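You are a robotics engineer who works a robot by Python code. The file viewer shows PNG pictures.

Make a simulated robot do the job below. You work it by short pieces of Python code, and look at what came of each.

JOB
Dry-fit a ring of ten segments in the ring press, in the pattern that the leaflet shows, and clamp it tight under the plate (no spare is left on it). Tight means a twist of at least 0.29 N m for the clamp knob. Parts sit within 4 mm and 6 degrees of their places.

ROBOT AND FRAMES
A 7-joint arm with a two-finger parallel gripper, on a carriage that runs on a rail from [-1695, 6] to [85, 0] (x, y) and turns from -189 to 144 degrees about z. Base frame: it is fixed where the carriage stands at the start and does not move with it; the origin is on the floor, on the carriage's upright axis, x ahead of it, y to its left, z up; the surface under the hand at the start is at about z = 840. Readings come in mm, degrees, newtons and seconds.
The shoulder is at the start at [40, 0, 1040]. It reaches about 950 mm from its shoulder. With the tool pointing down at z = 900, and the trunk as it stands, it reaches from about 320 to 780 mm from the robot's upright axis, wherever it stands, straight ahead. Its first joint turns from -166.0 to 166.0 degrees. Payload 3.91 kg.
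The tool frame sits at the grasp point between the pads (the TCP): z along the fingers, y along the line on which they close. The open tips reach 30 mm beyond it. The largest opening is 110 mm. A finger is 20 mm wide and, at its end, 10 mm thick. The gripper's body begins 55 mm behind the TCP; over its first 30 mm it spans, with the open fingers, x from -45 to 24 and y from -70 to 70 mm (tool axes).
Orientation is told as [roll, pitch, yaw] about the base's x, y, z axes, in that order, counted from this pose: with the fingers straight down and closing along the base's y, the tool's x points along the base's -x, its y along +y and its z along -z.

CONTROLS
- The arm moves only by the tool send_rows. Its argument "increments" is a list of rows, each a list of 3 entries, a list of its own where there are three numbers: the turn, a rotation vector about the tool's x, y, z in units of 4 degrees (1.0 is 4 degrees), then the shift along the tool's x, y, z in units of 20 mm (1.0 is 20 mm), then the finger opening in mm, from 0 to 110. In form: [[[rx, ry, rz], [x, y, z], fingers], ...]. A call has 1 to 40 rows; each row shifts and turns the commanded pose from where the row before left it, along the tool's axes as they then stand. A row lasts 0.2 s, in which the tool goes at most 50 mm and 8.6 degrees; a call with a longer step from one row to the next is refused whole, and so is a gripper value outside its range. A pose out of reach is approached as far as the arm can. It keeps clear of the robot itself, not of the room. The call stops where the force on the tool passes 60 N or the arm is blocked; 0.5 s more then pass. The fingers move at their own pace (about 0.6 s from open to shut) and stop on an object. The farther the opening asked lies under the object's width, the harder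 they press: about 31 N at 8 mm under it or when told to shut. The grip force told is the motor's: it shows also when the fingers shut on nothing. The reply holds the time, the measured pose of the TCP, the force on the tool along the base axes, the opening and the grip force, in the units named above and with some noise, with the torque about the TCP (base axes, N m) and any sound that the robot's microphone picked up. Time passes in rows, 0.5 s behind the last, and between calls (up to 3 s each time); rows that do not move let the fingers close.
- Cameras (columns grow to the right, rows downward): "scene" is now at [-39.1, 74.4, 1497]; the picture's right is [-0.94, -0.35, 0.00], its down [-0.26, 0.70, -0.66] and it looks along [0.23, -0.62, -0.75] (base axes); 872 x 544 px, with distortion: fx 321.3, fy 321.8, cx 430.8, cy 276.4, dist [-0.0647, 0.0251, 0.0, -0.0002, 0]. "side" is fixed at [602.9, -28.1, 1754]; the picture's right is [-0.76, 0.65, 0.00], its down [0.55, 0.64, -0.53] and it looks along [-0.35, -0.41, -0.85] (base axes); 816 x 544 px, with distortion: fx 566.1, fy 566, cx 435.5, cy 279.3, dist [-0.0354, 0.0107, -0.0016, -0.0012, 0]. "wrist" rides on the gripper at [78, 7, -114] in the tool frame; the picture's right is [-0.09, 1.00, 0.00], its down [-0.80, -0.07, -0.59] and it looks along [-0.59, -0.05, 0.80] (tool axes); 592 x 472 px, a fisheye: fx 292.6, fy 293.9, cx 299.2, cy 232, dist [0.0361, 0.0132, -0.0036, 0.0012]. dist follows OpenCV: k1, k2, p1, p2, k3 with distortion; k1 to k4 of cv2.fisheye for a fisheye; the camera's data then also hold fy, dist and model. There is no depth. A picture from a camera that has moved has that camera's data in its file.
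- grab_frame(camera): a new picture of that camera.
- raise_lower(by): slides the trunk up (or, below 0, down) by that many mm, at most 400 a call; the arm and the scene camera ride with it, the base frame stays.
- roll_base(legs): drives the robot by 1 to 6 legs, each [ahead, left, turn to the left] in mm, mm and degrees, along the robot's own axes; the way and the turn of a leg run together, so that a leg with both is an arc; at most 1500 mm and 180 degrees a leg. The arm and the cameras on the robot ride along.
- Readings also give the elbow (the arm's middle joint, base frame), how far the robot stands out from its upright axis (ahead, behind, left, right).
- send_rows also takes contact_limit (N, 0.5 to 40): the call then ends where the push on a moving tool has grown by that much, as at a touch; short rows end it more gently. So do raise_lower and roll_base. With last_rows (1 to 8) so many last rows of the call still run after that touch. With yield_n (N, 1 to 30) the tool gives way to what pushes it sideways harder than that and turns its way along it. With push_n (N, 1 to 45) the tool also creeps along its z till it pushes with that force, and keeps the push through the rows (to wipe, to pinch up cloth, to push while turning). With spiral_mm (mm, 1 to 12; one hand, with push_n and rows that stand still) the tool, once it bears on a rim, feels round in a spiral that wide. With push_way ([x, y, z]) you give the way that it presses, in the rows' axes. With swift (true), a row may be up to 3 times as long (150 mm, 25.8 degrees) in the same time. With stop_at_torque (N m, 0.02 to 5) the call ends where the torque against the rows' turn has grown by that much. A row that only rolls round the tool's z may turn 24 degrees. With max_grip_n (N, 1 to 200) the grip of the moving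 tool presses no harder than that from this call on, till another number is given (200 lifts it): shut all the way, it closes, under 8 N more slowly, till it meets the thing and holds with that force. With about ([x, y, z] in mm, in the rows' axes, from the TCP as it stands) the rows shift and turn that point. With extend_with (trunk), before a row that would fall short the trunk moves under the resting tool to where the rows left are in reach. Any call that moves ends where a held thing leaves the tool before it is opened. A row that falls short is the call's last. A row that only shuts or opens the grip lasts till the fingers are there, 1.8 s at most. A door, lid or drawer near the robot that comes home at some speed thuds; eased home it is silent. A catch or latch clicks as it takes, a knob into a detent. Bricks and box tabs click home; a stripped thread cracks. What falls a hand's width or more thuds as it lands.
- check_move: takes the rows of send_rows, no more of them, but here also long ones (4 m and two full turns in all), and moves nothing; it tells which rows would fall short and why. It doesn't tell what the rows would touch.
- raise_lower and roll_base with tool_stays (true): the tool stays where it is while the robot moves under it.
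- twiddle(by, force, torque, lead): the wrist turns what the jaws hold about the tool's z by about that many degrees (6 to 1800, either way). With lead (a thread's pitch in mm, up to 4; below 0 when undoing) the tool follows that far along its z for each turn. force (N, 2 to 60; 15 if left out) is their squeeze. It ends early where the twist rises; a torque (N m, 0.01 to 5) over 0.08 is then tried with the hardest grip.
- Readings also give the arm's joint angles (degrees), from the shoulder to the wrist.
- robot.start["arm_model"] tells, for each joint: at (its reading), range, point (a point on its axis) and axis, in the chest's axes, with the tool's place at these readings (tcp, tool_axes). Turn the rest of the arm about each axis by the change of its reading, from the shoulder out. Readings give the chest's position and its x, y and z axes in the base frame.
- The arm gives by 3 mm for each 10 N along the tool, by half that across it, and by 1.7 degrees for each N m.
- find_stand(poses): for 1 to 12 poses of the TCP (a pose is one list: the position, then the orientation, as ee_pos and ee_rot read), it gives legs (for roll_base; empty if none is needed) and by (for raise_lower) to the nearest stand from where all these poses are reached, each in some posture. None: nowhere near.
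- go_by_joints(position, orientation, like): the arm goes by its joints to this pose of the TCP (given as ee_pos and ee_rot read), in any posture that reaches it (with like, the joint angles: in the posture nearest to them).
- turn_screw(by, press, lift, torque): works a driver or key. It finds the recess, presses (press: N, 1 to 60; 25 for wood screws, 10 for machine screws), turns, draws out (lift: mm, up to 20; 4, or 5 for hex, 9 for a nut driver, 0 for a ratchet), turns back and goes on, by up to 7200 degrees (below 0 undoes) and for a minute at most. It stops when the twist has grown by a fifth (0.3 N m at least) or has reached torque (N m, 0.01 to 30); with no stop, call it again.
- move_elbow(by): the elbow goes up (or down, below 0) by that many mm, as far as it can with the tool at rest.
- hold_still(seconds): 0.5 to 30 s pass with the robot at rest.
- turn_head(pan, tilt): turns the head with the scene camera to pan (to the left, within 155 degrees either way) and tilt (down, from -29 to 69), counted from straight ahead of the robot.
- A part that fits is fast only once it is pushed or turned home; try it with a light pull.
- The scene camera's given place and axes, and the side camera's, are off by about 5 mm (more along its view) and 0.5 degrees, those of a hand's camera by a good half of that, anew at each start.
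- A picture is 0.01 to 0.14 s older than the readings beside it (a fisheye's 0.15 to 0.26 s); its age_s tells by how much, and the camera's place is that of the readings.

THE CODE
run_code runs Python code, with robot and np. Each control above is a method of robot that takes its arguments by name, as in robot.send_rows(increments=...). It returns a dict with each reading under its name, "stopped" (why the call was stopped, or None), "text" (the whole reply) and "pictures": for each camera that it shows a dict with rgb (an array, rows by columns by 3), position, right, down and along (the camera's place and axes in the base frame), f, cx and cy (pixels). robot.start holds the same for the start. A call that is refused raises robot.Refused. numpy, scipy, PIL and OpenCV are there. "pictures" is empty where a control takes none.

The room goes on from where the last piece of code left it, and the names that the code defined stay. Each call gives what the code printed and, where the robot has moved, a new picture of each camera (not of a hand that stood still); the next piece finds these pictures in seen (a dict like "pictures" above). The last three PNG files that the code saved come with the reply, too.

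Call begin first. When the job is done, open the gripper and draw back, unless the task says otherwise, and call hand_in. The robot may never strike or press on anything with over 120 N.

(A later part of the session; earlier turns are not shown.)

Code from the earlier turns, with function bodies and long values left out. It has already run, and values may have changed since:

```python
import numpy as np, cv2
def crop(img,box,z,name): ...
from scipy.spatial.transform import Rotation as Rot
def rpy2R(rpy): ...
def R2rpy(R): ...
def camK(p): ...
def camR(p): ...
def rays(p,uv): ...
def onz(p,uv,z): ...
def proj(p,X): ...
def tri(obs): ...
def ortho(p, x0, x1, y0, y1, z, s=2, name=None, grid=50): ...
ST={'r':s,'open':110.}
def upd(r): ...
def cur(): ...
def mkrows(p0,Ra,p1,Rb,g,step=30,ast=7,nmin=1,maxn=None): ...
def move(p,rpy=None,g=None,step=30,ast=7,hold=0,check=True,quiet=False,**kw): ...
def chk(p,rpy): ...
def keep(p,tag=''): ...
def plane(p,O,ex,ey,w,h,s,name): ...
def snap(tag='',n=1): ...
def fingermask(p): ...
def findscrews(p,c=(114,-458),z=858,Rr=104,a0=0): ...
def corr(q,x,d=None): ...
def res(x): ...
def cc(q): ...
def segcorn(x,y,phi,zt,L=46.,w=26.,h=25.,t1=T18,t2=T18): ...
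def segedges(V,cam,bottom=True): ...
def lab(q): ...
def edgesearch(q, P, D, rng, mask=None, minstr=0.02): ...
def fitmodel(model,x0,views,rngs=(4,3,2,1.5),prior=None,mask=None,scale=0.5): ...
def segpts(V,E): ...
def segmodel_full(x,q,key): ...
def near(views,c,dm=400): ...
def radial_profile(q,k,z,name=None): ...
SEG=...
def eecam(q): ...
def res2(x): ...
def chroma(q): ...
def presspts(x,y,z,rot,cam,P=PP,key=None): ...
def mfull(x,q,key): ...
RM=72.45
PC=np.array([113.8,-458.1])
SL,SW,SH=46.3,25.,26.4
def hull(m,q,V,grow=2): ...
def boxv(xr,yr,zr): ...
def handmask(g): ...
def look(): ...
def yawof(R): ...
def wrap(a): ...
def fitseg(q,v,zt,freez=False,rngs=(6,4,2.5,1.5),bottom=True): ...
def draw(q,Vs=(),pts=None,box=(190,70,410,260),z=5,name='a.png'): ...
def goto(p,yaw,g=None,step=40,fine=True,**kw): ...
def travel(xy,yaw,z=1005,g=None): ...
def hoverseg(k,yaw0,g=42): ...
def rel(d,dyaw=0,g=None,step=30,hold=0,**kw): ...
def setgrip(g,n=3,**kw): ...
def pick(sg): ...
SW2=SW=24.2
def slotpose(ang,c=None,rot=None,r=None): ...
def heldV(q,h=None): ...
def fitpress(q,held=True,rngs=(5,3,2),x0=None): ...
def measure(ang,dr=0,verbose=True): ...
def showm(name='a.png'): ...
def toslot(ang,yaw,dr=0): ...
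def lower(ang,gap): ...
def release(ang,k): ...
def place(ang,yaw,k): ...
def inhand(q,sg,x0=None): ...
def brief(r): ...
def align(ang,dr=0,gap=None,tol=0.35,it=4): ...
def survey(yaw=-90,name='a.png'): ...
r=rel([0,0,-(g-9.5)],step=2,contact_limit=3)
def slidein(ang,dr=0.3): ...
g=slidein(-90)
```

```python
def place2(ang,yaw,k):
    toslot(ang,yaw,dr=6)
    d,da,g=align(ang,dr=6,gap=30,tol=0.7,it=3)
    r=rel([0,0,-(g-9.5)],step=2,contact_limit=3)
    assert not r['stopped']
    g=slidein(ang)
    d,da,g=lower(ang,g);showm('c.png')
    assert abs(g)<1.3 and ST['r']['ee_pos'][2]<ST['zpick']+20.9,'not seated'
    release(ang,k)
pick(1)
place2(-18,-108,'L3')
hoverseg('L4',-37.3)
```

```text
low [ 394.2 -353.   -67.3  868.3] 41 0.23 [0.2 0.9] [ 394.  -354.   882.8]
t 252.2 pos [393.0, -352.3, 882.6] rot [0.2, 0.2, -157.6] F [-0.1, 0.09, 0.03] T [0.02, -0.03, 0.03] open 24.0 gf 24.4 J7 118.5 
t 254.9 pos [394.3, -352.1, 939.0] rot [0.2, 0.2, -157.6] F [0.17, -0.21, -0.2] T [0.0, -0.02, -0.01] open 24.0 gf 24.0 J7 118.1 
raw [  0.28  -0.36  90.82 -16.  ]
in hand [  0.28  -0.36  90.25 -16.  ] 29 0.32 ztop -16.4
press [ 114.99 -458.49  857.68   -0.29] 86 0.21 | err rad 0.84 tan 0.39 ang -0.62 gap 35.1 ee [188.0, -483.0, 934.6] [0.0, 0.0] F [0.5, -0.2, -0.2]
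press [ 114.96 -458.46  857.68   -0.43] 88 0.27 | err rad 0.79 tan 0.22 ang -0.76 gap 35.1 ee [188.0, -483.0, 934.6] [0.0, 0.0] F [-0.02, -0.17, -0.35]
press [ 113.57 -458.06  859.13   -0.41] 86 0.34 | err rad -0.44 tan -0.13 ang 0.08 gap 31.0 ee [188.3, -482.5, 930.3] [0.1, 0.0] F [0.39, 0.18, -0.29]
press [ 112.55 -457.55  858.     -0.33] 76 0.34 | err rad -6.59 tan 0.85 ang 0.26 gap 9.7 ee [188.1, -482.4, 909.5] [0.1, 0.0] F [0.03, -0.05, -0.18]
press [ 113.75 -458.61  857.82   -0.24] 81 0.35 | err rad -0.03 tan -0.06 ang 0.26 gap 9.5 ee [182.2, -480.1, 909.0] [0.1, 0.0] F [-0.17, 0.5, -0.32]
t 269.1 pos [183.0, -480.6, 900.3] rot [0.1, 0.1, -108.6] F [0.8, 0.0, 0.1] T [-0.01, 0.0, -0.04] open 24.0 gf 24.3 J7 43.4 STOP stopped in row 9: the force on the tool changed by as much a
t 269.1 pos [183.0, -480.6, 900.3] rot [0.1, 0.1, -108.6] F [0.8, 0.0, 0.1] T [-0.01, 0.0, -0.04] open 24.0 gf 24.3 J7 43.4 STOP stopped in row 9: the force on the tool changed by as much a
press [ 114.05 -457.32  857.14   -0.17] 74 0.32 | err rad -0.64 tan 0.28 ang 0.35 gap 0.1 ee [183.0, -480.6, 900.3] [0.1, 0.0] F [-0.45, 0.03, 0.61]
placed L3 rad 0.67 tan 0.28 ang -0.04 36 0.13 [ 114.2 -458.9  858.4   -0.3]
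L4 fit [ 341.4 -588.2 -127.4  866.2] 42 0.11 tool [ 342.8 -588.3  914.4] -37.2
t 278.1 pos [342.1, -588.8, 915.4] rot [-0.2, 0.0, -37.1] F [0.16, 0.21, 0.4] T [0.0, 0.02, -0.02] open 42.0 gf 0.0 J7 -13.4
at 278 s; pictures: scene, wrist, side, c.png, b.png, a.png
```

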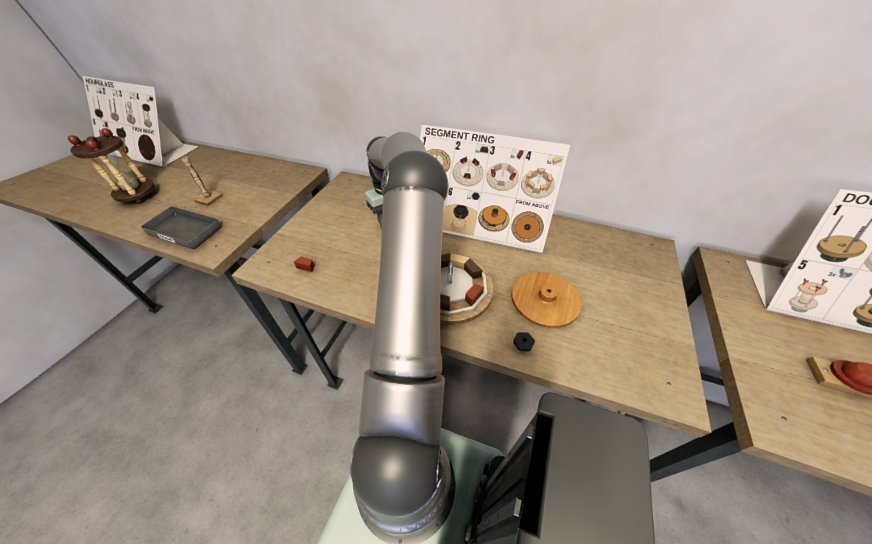

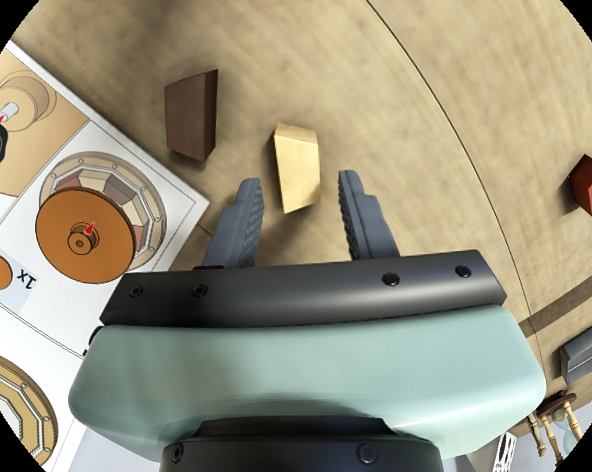

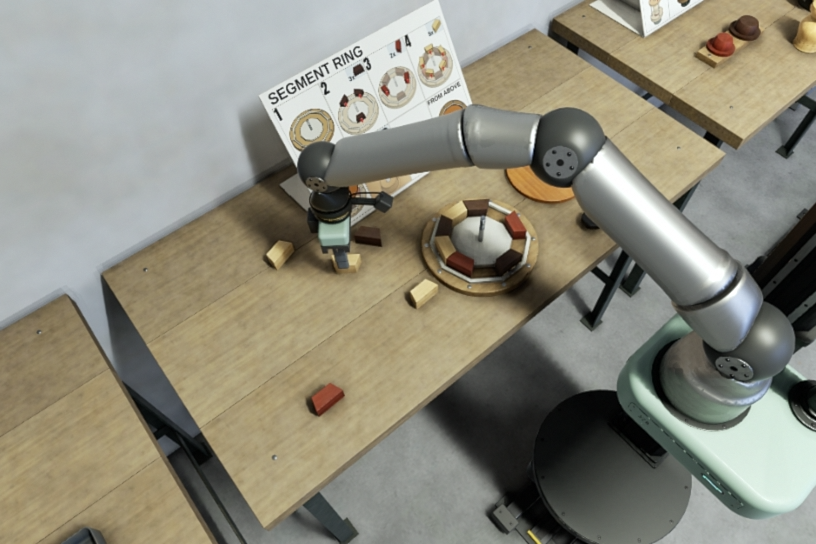

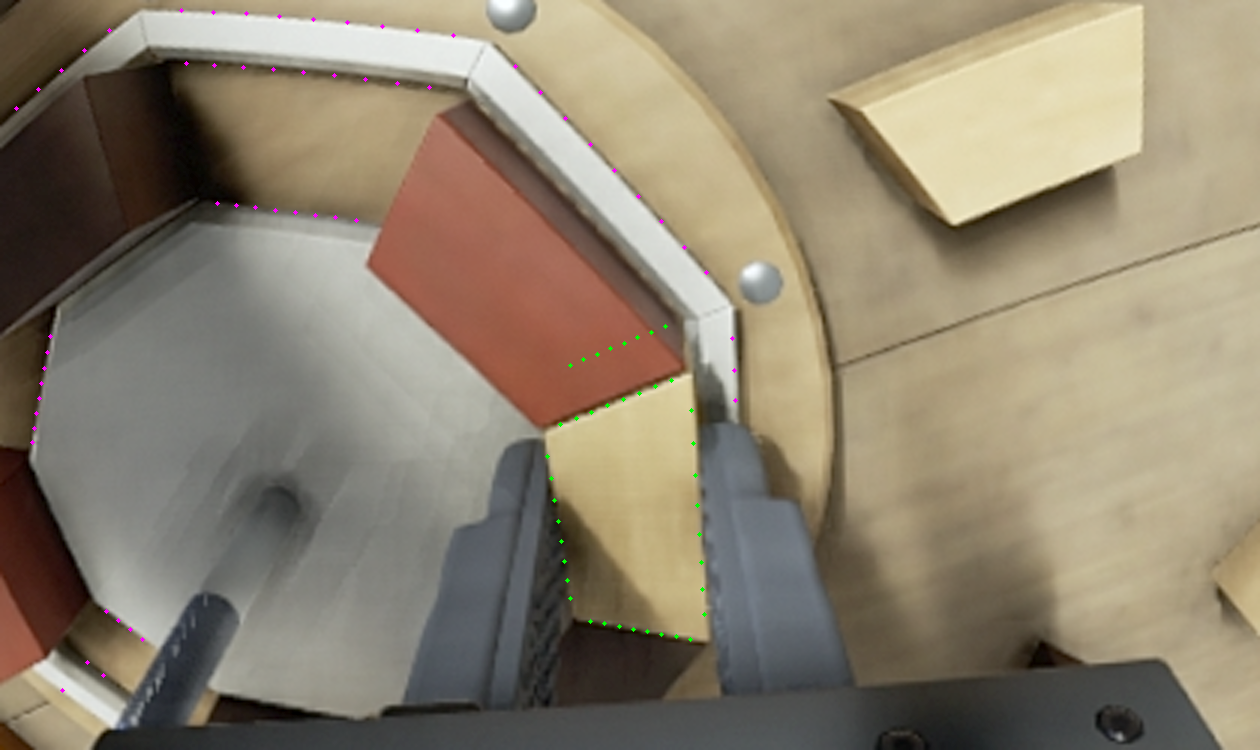

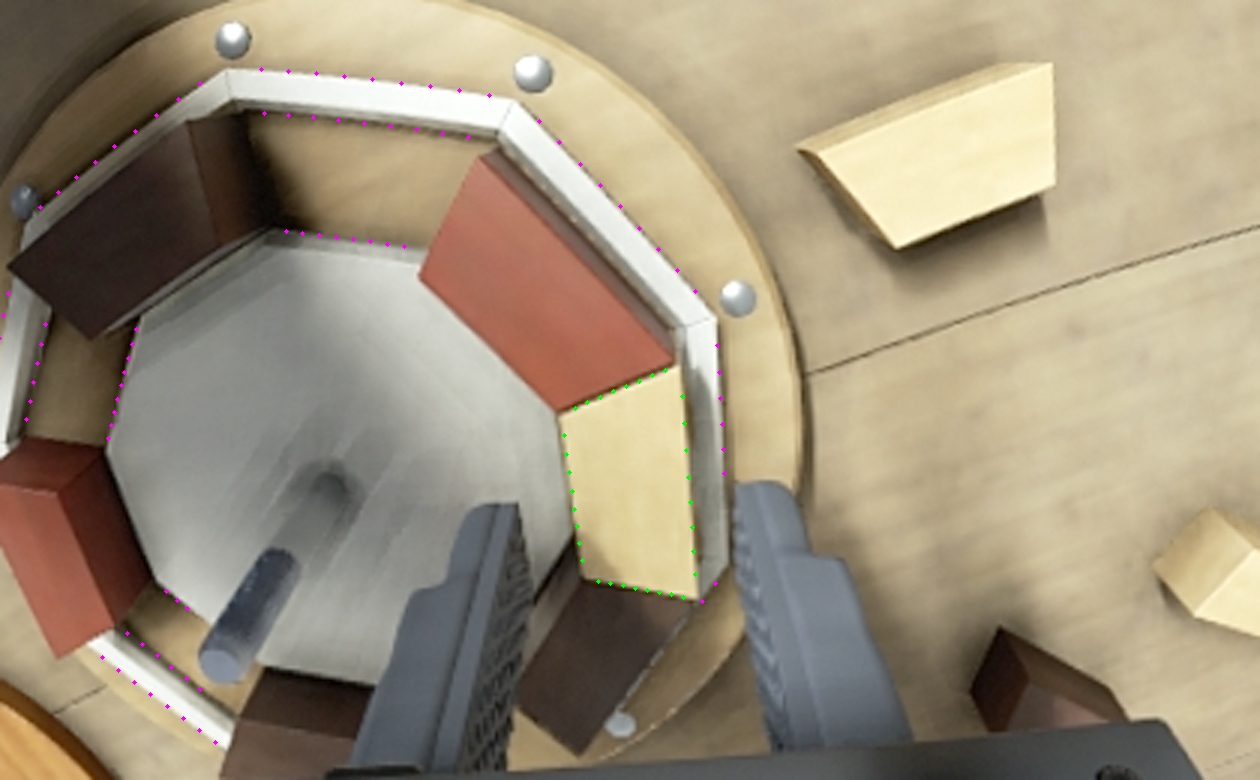

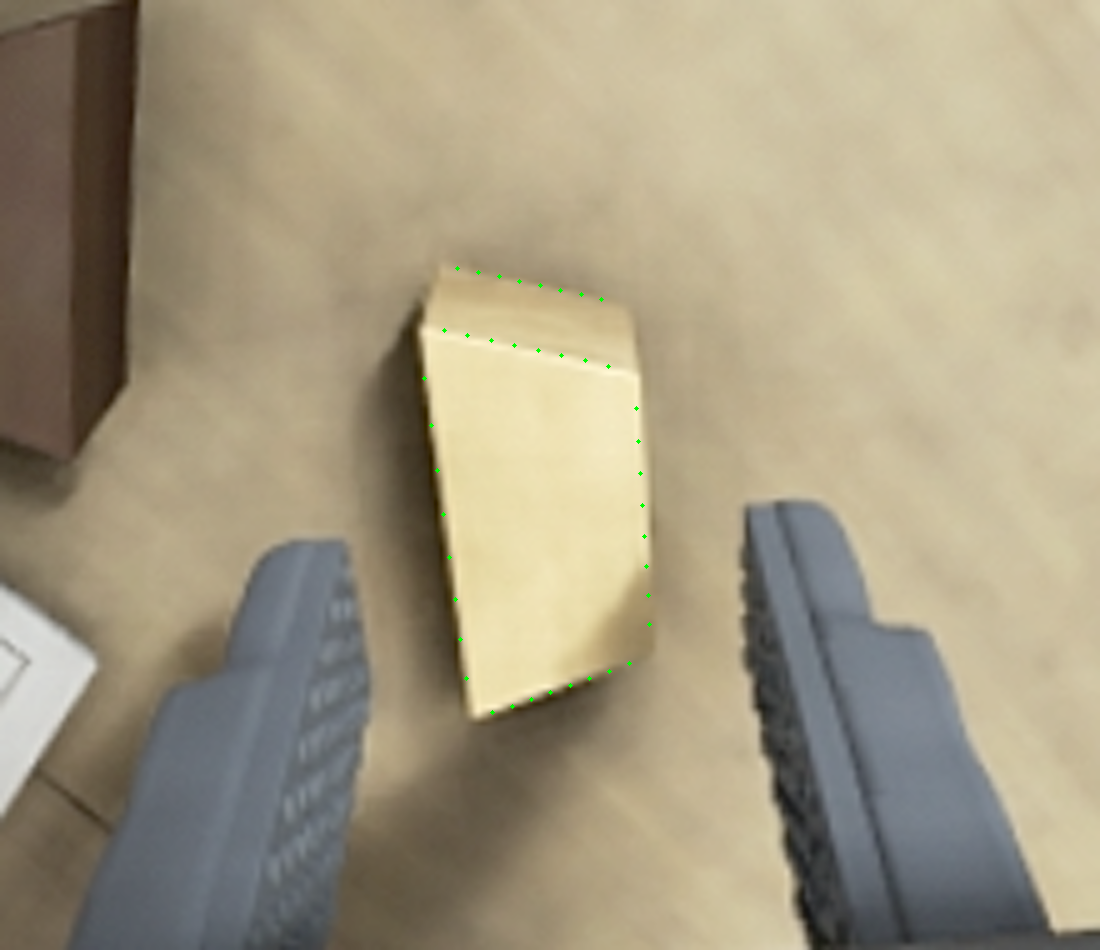

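```python
def measure(ang,dr=0,verbose=True):
    q=look();x,n,e,P=fitpress(q)
    V=heldV(q);c=V[4:].mean(0);nn=(V[0]+V[1]-V[2]-V[3]);phi=np.degrees(np.arctan2(nn[1],nn[0]))
    tg=slotpose(ang,x[:2],x[3],RM+dr);d=tg[:2]-c[:2];da=wrap(tg[2]-phi);a=np.radians(ang)
    gap=c[2]-(x[2]-0.4)
    if verbose: print('press',np.round(x,2),n,round(e,2),'| err rad %.2f tan %.2f ang %.2f gap %.1f'%(d@[np.cos(a),np.sin(a)],d@[-np.sin(a),np.cos(a)],da,gap),'ee',ST['r']['ee_pos'],ST['r']['ee_rot'][:2],'F',ST['r'].get('mean force'))
    ST['m']=(q,x,P,V);assert n>35 and e<0.6 and np.linalg.norm(x[:2]-PC)<3.5
    return d,da,gap
pick(-1)
place2(-162,-72,'L4')
hoverseg('L2',3)
```

```text
low [ 341.4 -588.8 -127.3  866.2] 36 0.09 [-0.   0.5] [ 341.5 -589.3  882.3]
t 282.3 pos [341.9, -588.1, 881.3] rot [0.6, 0.2, -37.6] F [0.02, -0.05, 0.05] T [0.0, 0.03, -0.02] open 24.0 gf 24.4 J7 -13.0 
t 284.9 pos [341.6, -588.0, 940.2] rot [0.6, 0.2, -37.6] F [-0.23, 0.18, 0.34] T [0.03, 0.0, 0.0] open 24.0 gf 24.2 J7 -13.3 
raw [ -0.48   0.27 -89.73 -15.84]
in hand [ -0.48   0.27 -89.92 -15.84] 29 0.16 ztop -16.0
press [ 113.4  -458.34  858.55   -0.32] 73 0.2 | err rad 0.67 tan -0.39 ang -0.26 gap 34.7 ee [38.6, -482.0, 934.7] [-0.1, 0.2] F [-0.08, 0.39, -0.18]
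press [ 113.39 -458.32  858.58   -0.33] 73 0.2 | err rad 0.67 tan -0.42 ang -0.27 gap 34.7 ee [38.6, -482.0, 934.7] [-0.1, 0.2] F [0.33, -0.14, -0.75]
press [ 114.38 -457.55  858.12   -0.26] 73 0.21 | err rad -0.67 tan -0.42 ang -0.23 gap 30.2 ee [38.7, -481.6, 931.1] [-0.1, 0.2] F [0.17, -0.04, 0.19]
press [ 114.5  -457.6   857.3    -0.18] 73 0.2 | err rad -0.68 tan 0.59 ang -0.25 gap 30.3 ee [36.8, -483.0, 929.0] [-0.1, 0.2] F [0.38, -0.1, -0.41]
press [ 113.68 -457.67  858.68   -0.26] 70 0.25 | err rad -5.99 tan 0.03 ang -0.34 gap 9.0 ee [37.7, -481.0, 909.2] [-0.1, 0.2] F [-0.53, -0.36, -0.25]
press [ 113.34 -457.84  857.19   -0.29] 72 0.23 | err rad -0.43 tan 0.25 ang -0.27 gap 9.5 ee [43.4, -479.5, 909.0] [-0.1, 0.2] F [0.12, 0.01, -0.14]
t 300.1 pos [44.0, -480.1, 899.8] rot [-0.1, 0.2, -72.1] F [-0.9, -0.3, 0.8] T [0.01, 0.0, 0.01] open 24.0 gf 24.2 J7 -5.9 STOP stopped in row 9: the force on the tool changed by as much a
t 300.1 pos [44.0, -480.1, 899.8] rot [-0.1, 0.2, -72.1] F [-0.9, -0.3, 0.8] T [0.01, 0.0, 0.01] open 24.0 gf 24.2 J7 -5.9 STOP stopped in row 9: the force on the tool changed by as much a
press [ 112.82 -457.65  859.25   -0.39] 75 0.28 | err rad -0.14 tan 0.26 ang -0.38 gap 0.0 ee [44.0, -480.1, 899.8] [-0.1, 0.2] F [0.06, 0.0, 0.43]
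placed L4 rad 0.37 tan 0.15 ang -0.61 36 0.18 [ 114.3 -457.8  857.9   -0.2]
L2 fit [ 270.5 -445.6   92.8  866.2] 44 0.18 tool [ 270.9 -446.   915.9] 3.1
t 309.3 pos [271.7, -444.8, 915.8] rot [0.2, -0.4, 3.1] F [-0.44, 0.03, -0.03] T [-0.02, 0.01, 0.01] open 42.0 gf 0.0 J7 -44.2
at 309 s; pictures: scene, wrist, side, c.png, b.png, a.png
```

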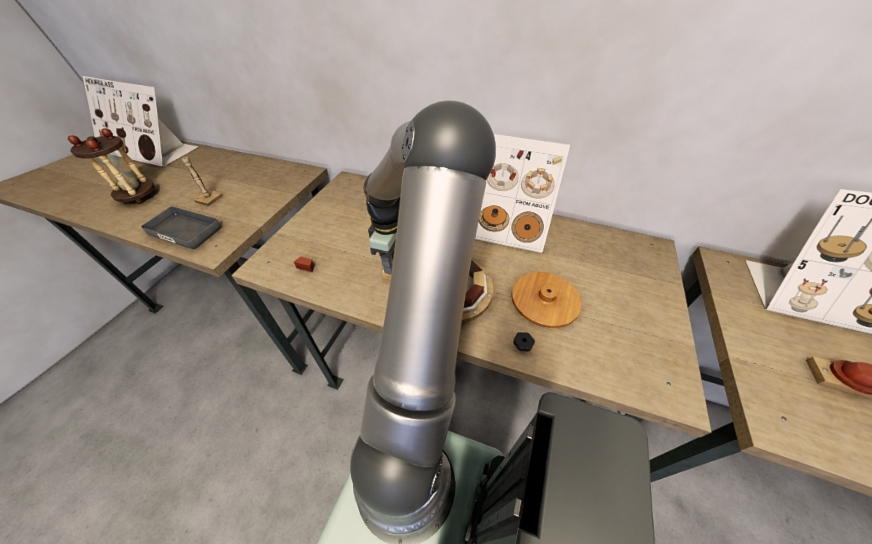

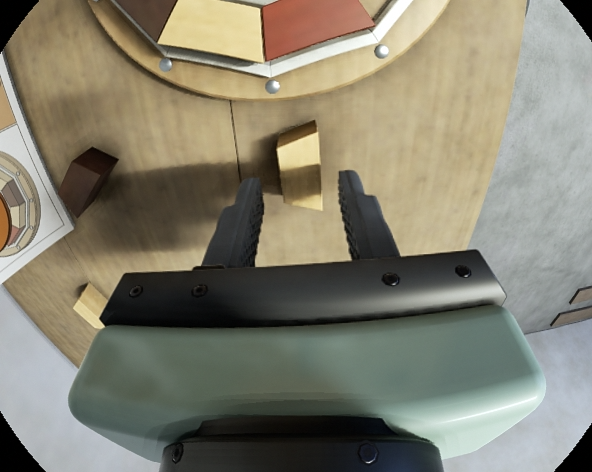

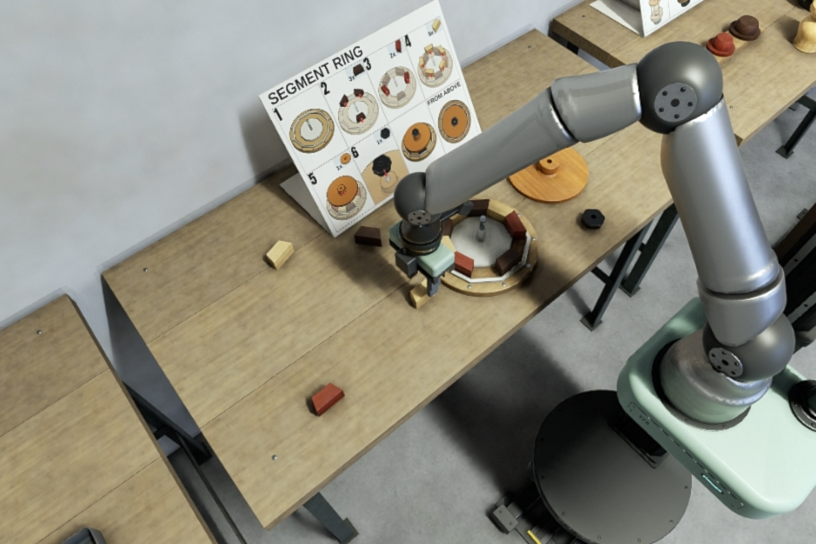

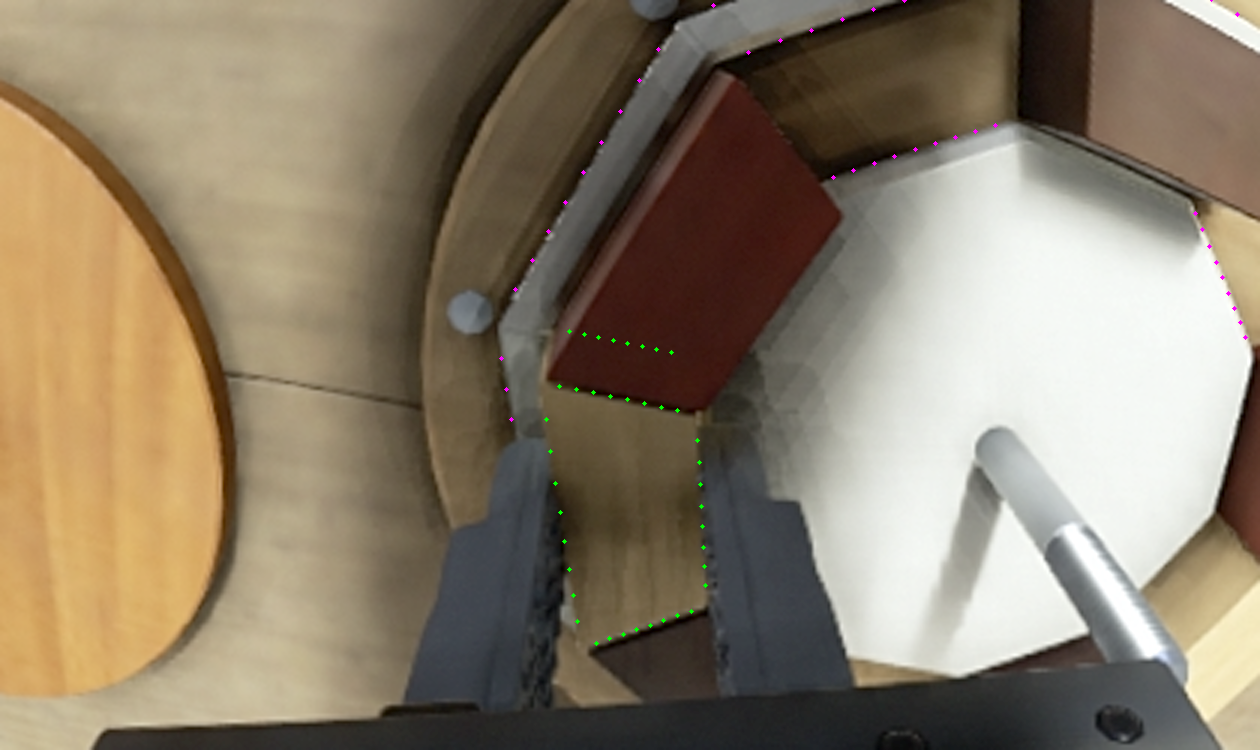

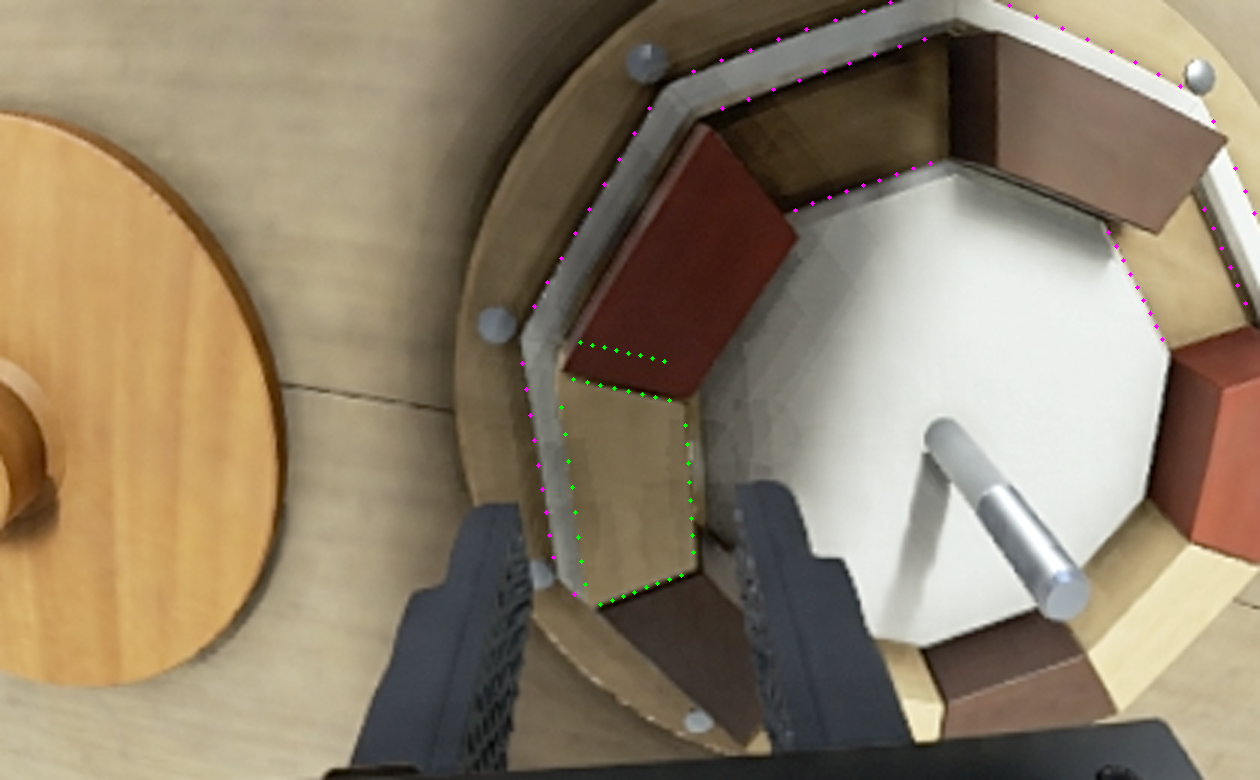

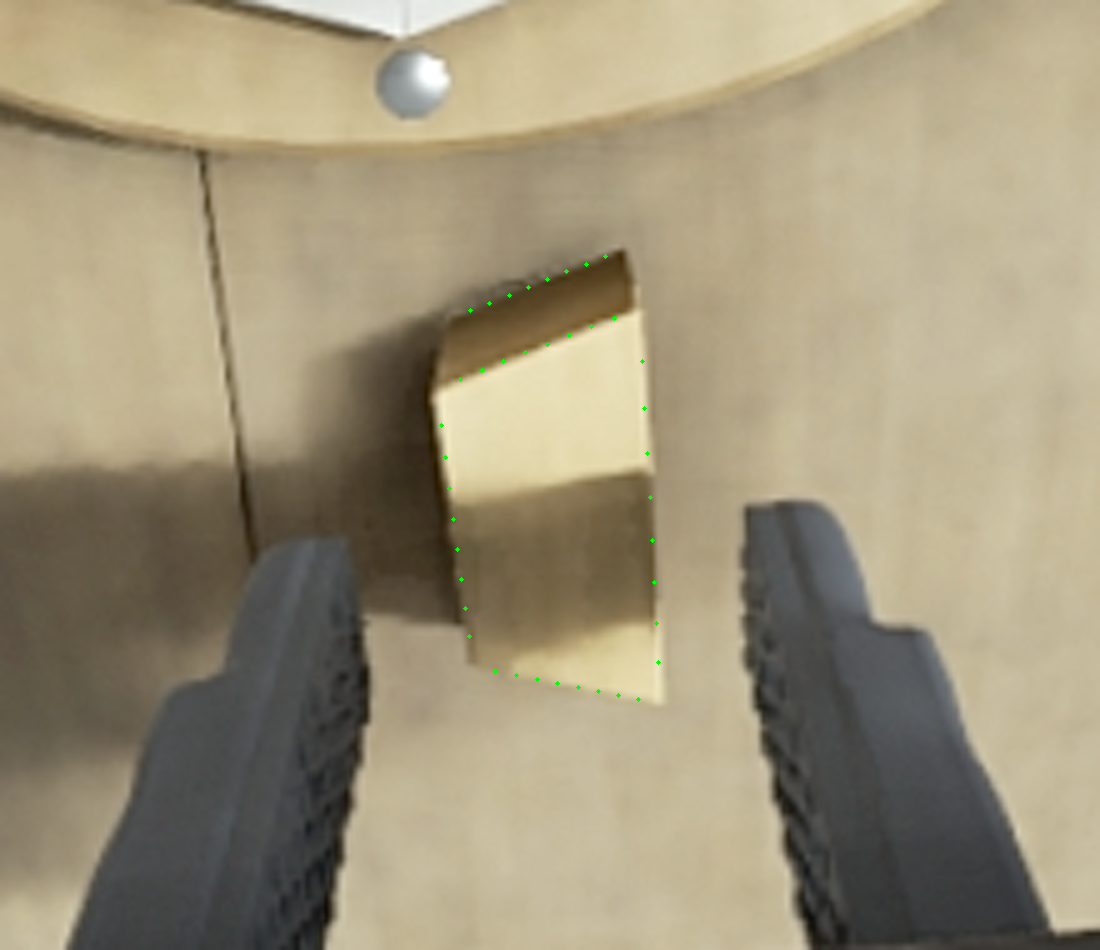

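```python
pick(1)
place2(54,-36,'L2')
travel((330,-520),-110)
print(ST['r']['text'])
for z in (960,915,882):
    print(z);chk([426,-692,z],[0,0,-161])
```

```text
low [ 271.4 -445.3   92.7  867.9] 44 0.25 [-1.4 -0.3] [ 272.8 -444.9  881.4]
t 314.1 pos [270.3, -445.6, 881.3] rot [0.0, 0.2, 2.6] F [0.02, 0.21, -0.01] T [0.03, -0.01, -0.01] open 23.9 gf 24.8 J7 -41.7 
t 316.8 pos [271.4, -444.0, 939.6] rot [0.0, 0.2, 2.6] F [-0.07, 0.32, -0.35] T [-0.01, 0.02, 0.0] open 23.9 gf 25.0 J7 -45.4 
raw [  0.01   0.36  90.24 -14.1 ]
in hand [  0.01   0.36  90.07 -14.1 ] 29 0.08 ztop -14.2
press [ 114.32 -458.49  857.16   -0.47] 53 0.18 | err rad 0.76 tan 0.29 ang -0.61 gap 39.6 ee [159.7, -396.3, 937.9] [0.2, -0.2] F [-0.09, 0.22, 0.18]
press [ 114.3  -458.52  857.01   -0.55] 53 0.16 | err rad 0.72 tan 0.17 ang -0.70 gap 39.7 ee [159.7, -396.2, 937.8] [0.2, -0.2] F [0.1, 0.01, -0.15]
press [ 112.93 -457.31  857.     -0.25] 52 0.14 | err rad 0.54 tan 0.01 ang 0.56 gap 29.7 ee [158.6, -395.6, 927.3] [0.1, -0.1] F [-0.08, -0.29, -0.11]
press [ 113.75 -459.25  856.05   -0.28] 51 0.16 | err rad -0.24 tan 0.46 ang 0.02 gap 29.4 ee [159.2, -394.5, 926.7] [0.1, 0.0] F [-0.06, 0.08, -0.09]
press [ 113.77 -458.83  857.27   -0.51] 51 0.16 | err rad -6.25 tan -0.12 ang -0.27 gap 10.3 ee [159.2, -394.8, 907.2] [0.1, 0.0] F [-0.08, 0.11, -0.13]
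press [ 112.4  -457.62  856.34   -0.43] 53 0.16 | err rad 0.47 tan -0.23 ang -0.10 gap 9.9 ee [154.4, -399.9, 907.7] [0.1, 0.0] F [0.11, 0.19, -0.16]
t 331.5 pos [155.5, -399.9, 898.7] rot [0.1, 0.0, -36.3] F [0.0, 0.4, 0.6] T [0.01, 0.0, 0.01] open 23.9 gf 24.8 J7 -20.8 STOP stopped in row 8: the force on the tool changed by as much a
t 331.5 pos [155.5, -399.9, 898.7] rot [0.1, 0.0, -36.3] F [0.0, 0.4, 0.6] T [0.01, 0.0, 0.01] open 23.9 gf 24.8 J7 -20.8 STOP stopped in row 8: the force on the tool changed by as much a
press [ 113.71 -458.07  857.02   -0.35] 51 0.15 | err rad 0.24 tan -0.06 ang -0.02 gap 2.1 ee [155.5, -399.9, 898.7] [0.1, 0.0] F [0.28, -0.21, 0.36]
Traceback (most recent call last):
  File "code33", line 3, in <module>
    place2(54,-36,'L2')
    ~~~~~~^^^^^^^^^^^^^
  File "code31", line 9, in place2
    assert abs(g)<1.3 and ST['r']['ee_pos'][2]<ST['zpick']+20.9,'not seated'
           ^^^^^^^^^^^^^^^^^^^^^^^^^^^^^^^^^^^^^^^^^^^^^^^^^^^^
AssertionError: not seated
at 332 s; pictures: scene, wrist, side, a.png, c.png
```

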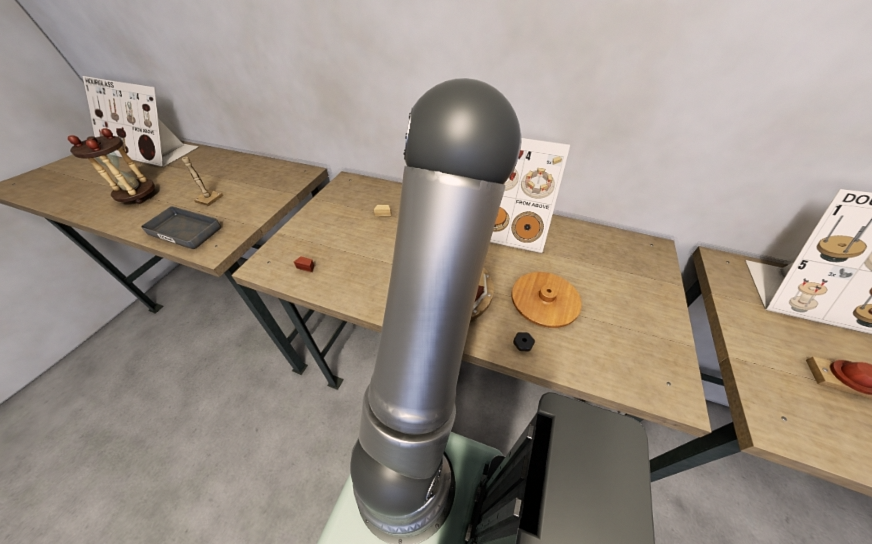

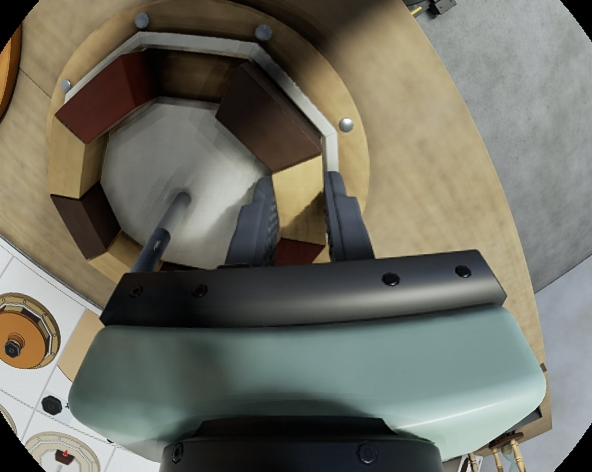

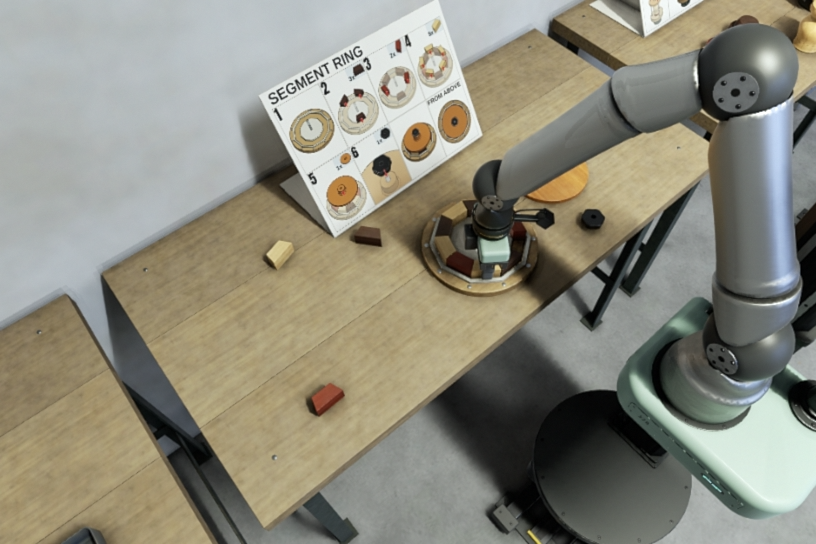

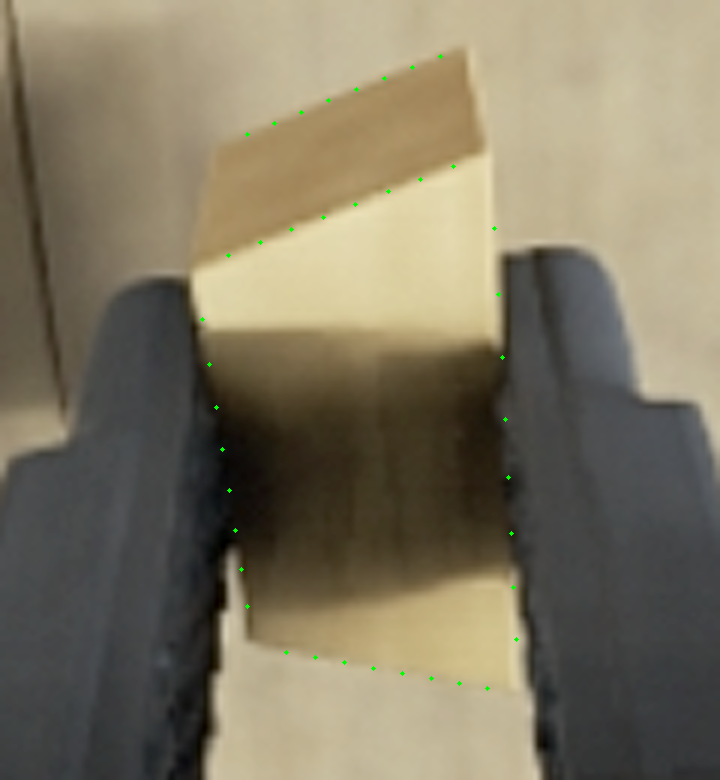

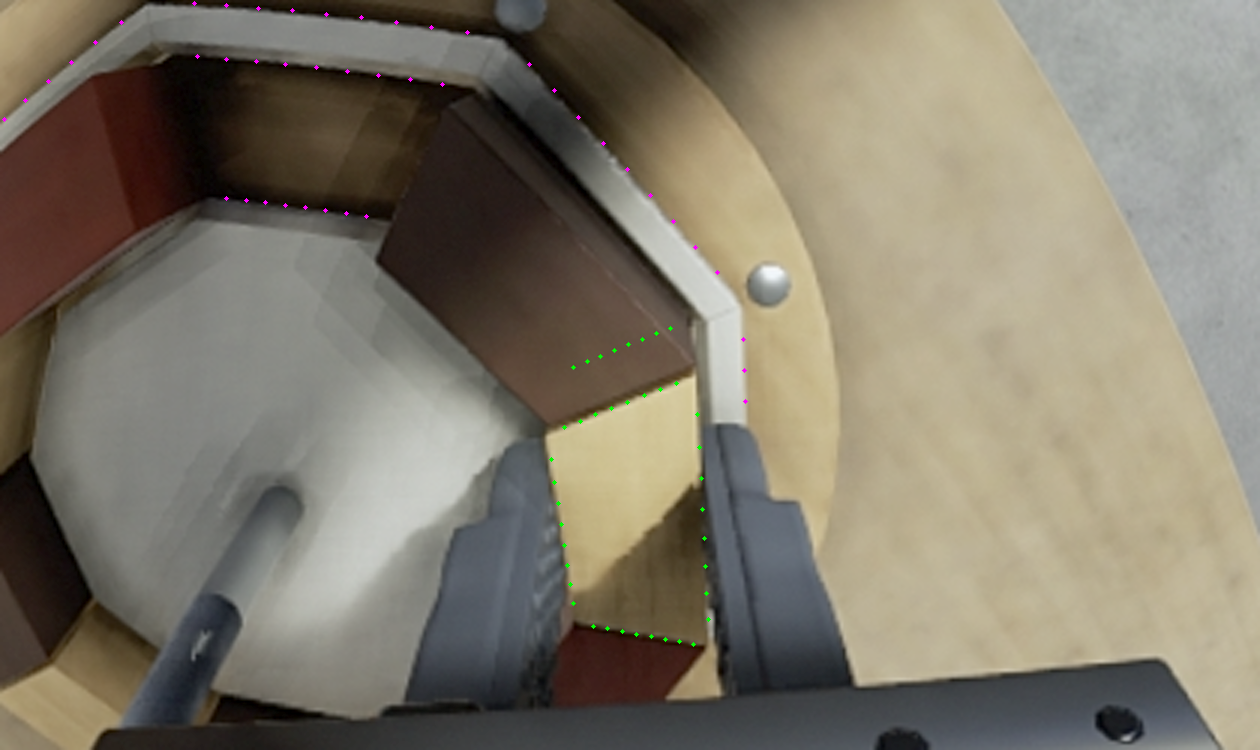

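```python
r=rel([0,0,-4],step=0.7,contact_limit=8)
d,da,g=measure(54)
assert ST['r']['ee_pos'][2]<ST['zpick']+20
release(54,'L2')
travel((330,-520),-110)
print(ST['r']['text'])
for z in (960,915,882):
    print(z);chk([426,-692,z],[0,0,-161])
```

```text
t 333.7 pos [155.6, -399.9, 898.7] rot [0.1, 0.0, -36.3] F [0.5, -0.7, 0.4] T [0.01, -0.02, -0.01] open 23.9 gf 24.8 J7 -20.9 STOP stopped in row 6: the force on the tool changed by as much a
press [ 113.71 -458.02  856.95   -0.45] 51 0.12 | err rad 0.27 tan -0.15 ang -0.13 gap 2.2 ee [155.5, -399.9, 898.7] [0.1, 0.0] F [0.24, -0.41, 0.52]
placed L2 rad -0.50 tan 0.11 ang 0.07 36 0.18 [ 112.2 -458.5  857.3   -0.4]
t: 340.7
ee_pos: [330.0, -520.4, 1002.3]
ee_rot: [0.0, 0.0, -109.8]
force: [0.0, 0.1, -0.3]
torque: [0.01, -0.01, -0.02]
opening: 38.1
grasp_force: 0.1
joint angles: [71.5, 36.8, 16.7, 79.2, -11.0, 65.5, 56.4]
elbow: [131.3, -240.2, 1325.3]
joints allow a turn about the tool's z of: [150.0, -260.0]
trunk travel left (down, up): [-485.0, 105.0]
robot x, y, heading: [-2.2, 2.0, -0.1]
stands out: [391.0, 1905.0, 220.0, 575.0]
chest position: [-1.0, -0.0, 1040.8]
chest axes: [[1.0, 0.0, 0.0], [0.0, 1.0, 0.0002], [0.0, -0.0002, 1.0]]
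head pan, tilt: [-69.5, 48.4]
960
would fall short: row 5, 6, 7 (row 5: the arm is stretched; short by 5.0 mm and 1.0 degrees; no clear posture reaches the last pose from here; with extend_with the robot looks for a place from which the rows are in reach)
915
would fall short: row 6, 7 (row 6: the arm is stretched; short by 30.0 mm and 7.0 degrees; no clear posture reaches the last pose from here; with extend_with the robot looks for a place from which the rows are in reach)
882
would fall short: row 6, 7 (row 6: the arm is stretched; short by 28.0 mm and 6.0 degrees; no clear posture reaches the last pose from here; with extend_with the robot looks for a place from which the rows are in reach)
at 341 s; pictures: scene, wrist, side, b.png
```

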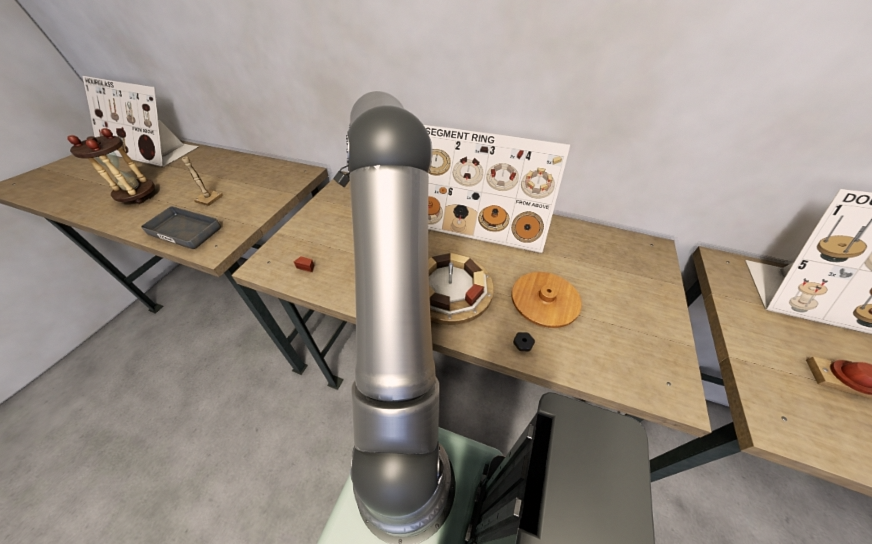

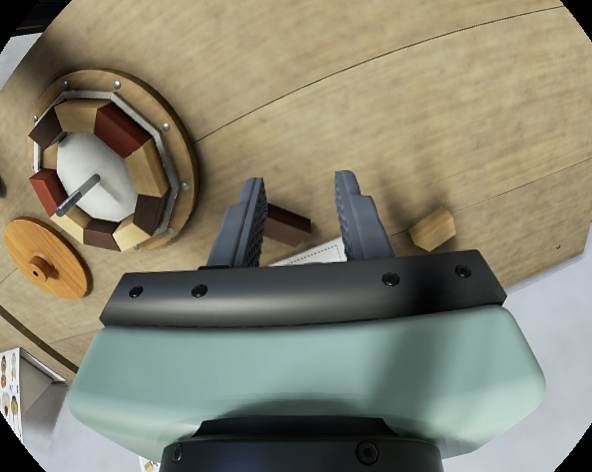

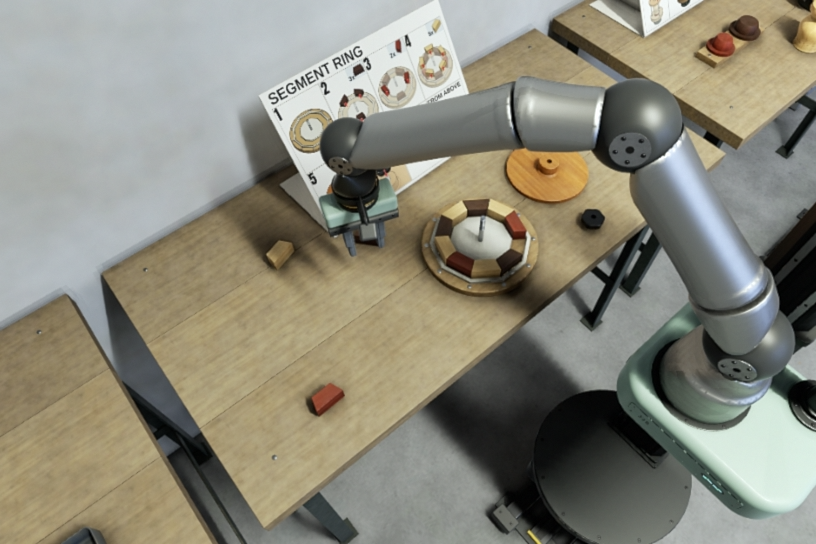

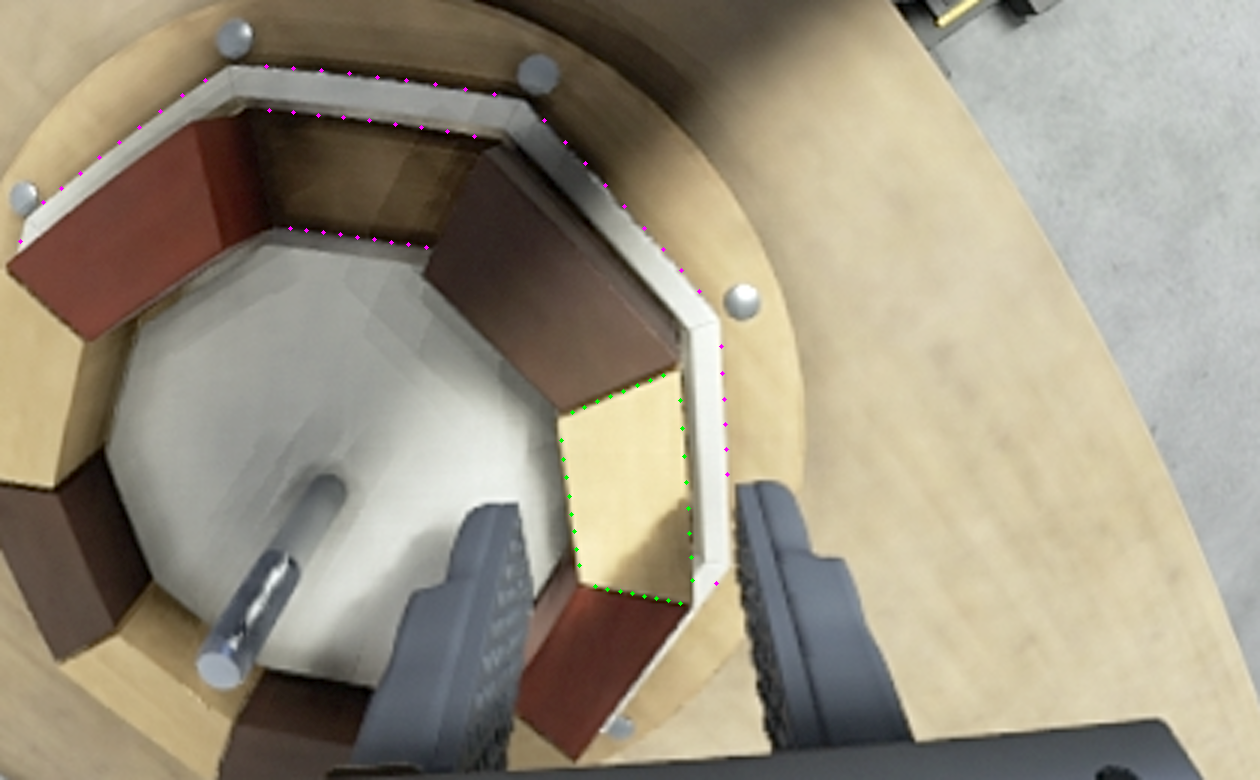

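```python
def tiltpose(v,up=0,tilt=20):
    a=np.radians(v[2]);n=np.array([np.cos(a),np.sin(a),0])
    R=rpy2R([0,0,v[2]-180])@Rot.from_euler('y',-tilt,degrees=True).as_matrix()
    tip=np.array([v[0],v[1],849.5+up])+9*n
    return tip-30*R[:,2],R
p,R=tiltpose(SEG['L5'],50);print(p,R[:,2],R[:,0])
assert R[1,2]<-0.2
chk(p,R);chk(tiltpose(SEG['L5'],0)[0],R)
r=move(p,R,g=76,hold=2)
q=look();v,n,e=fitseg(q,SEG['L5'],866.2);print(v,n,e);draw(q,[segcorn(*v,SL,SW,SH)]);print(r['joint angles'])
```

```text
[ 420.0293606  -674.28874086  927.69077862] [ 0.11135087 -0.3233864  -0.93969262] [-0.30593399  0.88849683 -0.34202014]
every row is in reach
every row is in reach
t 342.7 pos [421.5, -674.2, 929.9] rot [-0.1, -20.0, -70.9] F [0.52, -0.44, 0.03] T [-0.01, 0.04, 0.02] open 76.0 gf 0.0 J7 21.4 
[ 425.84777907 -690.822705    109.47898188  867.68704052] 43 0.10837305373177847
[66.4, 61.8, 18.2, 46.2, -24.2, 55.0, 21.4]
at 343 s; pictures: scene, wrist, side, a.png
```

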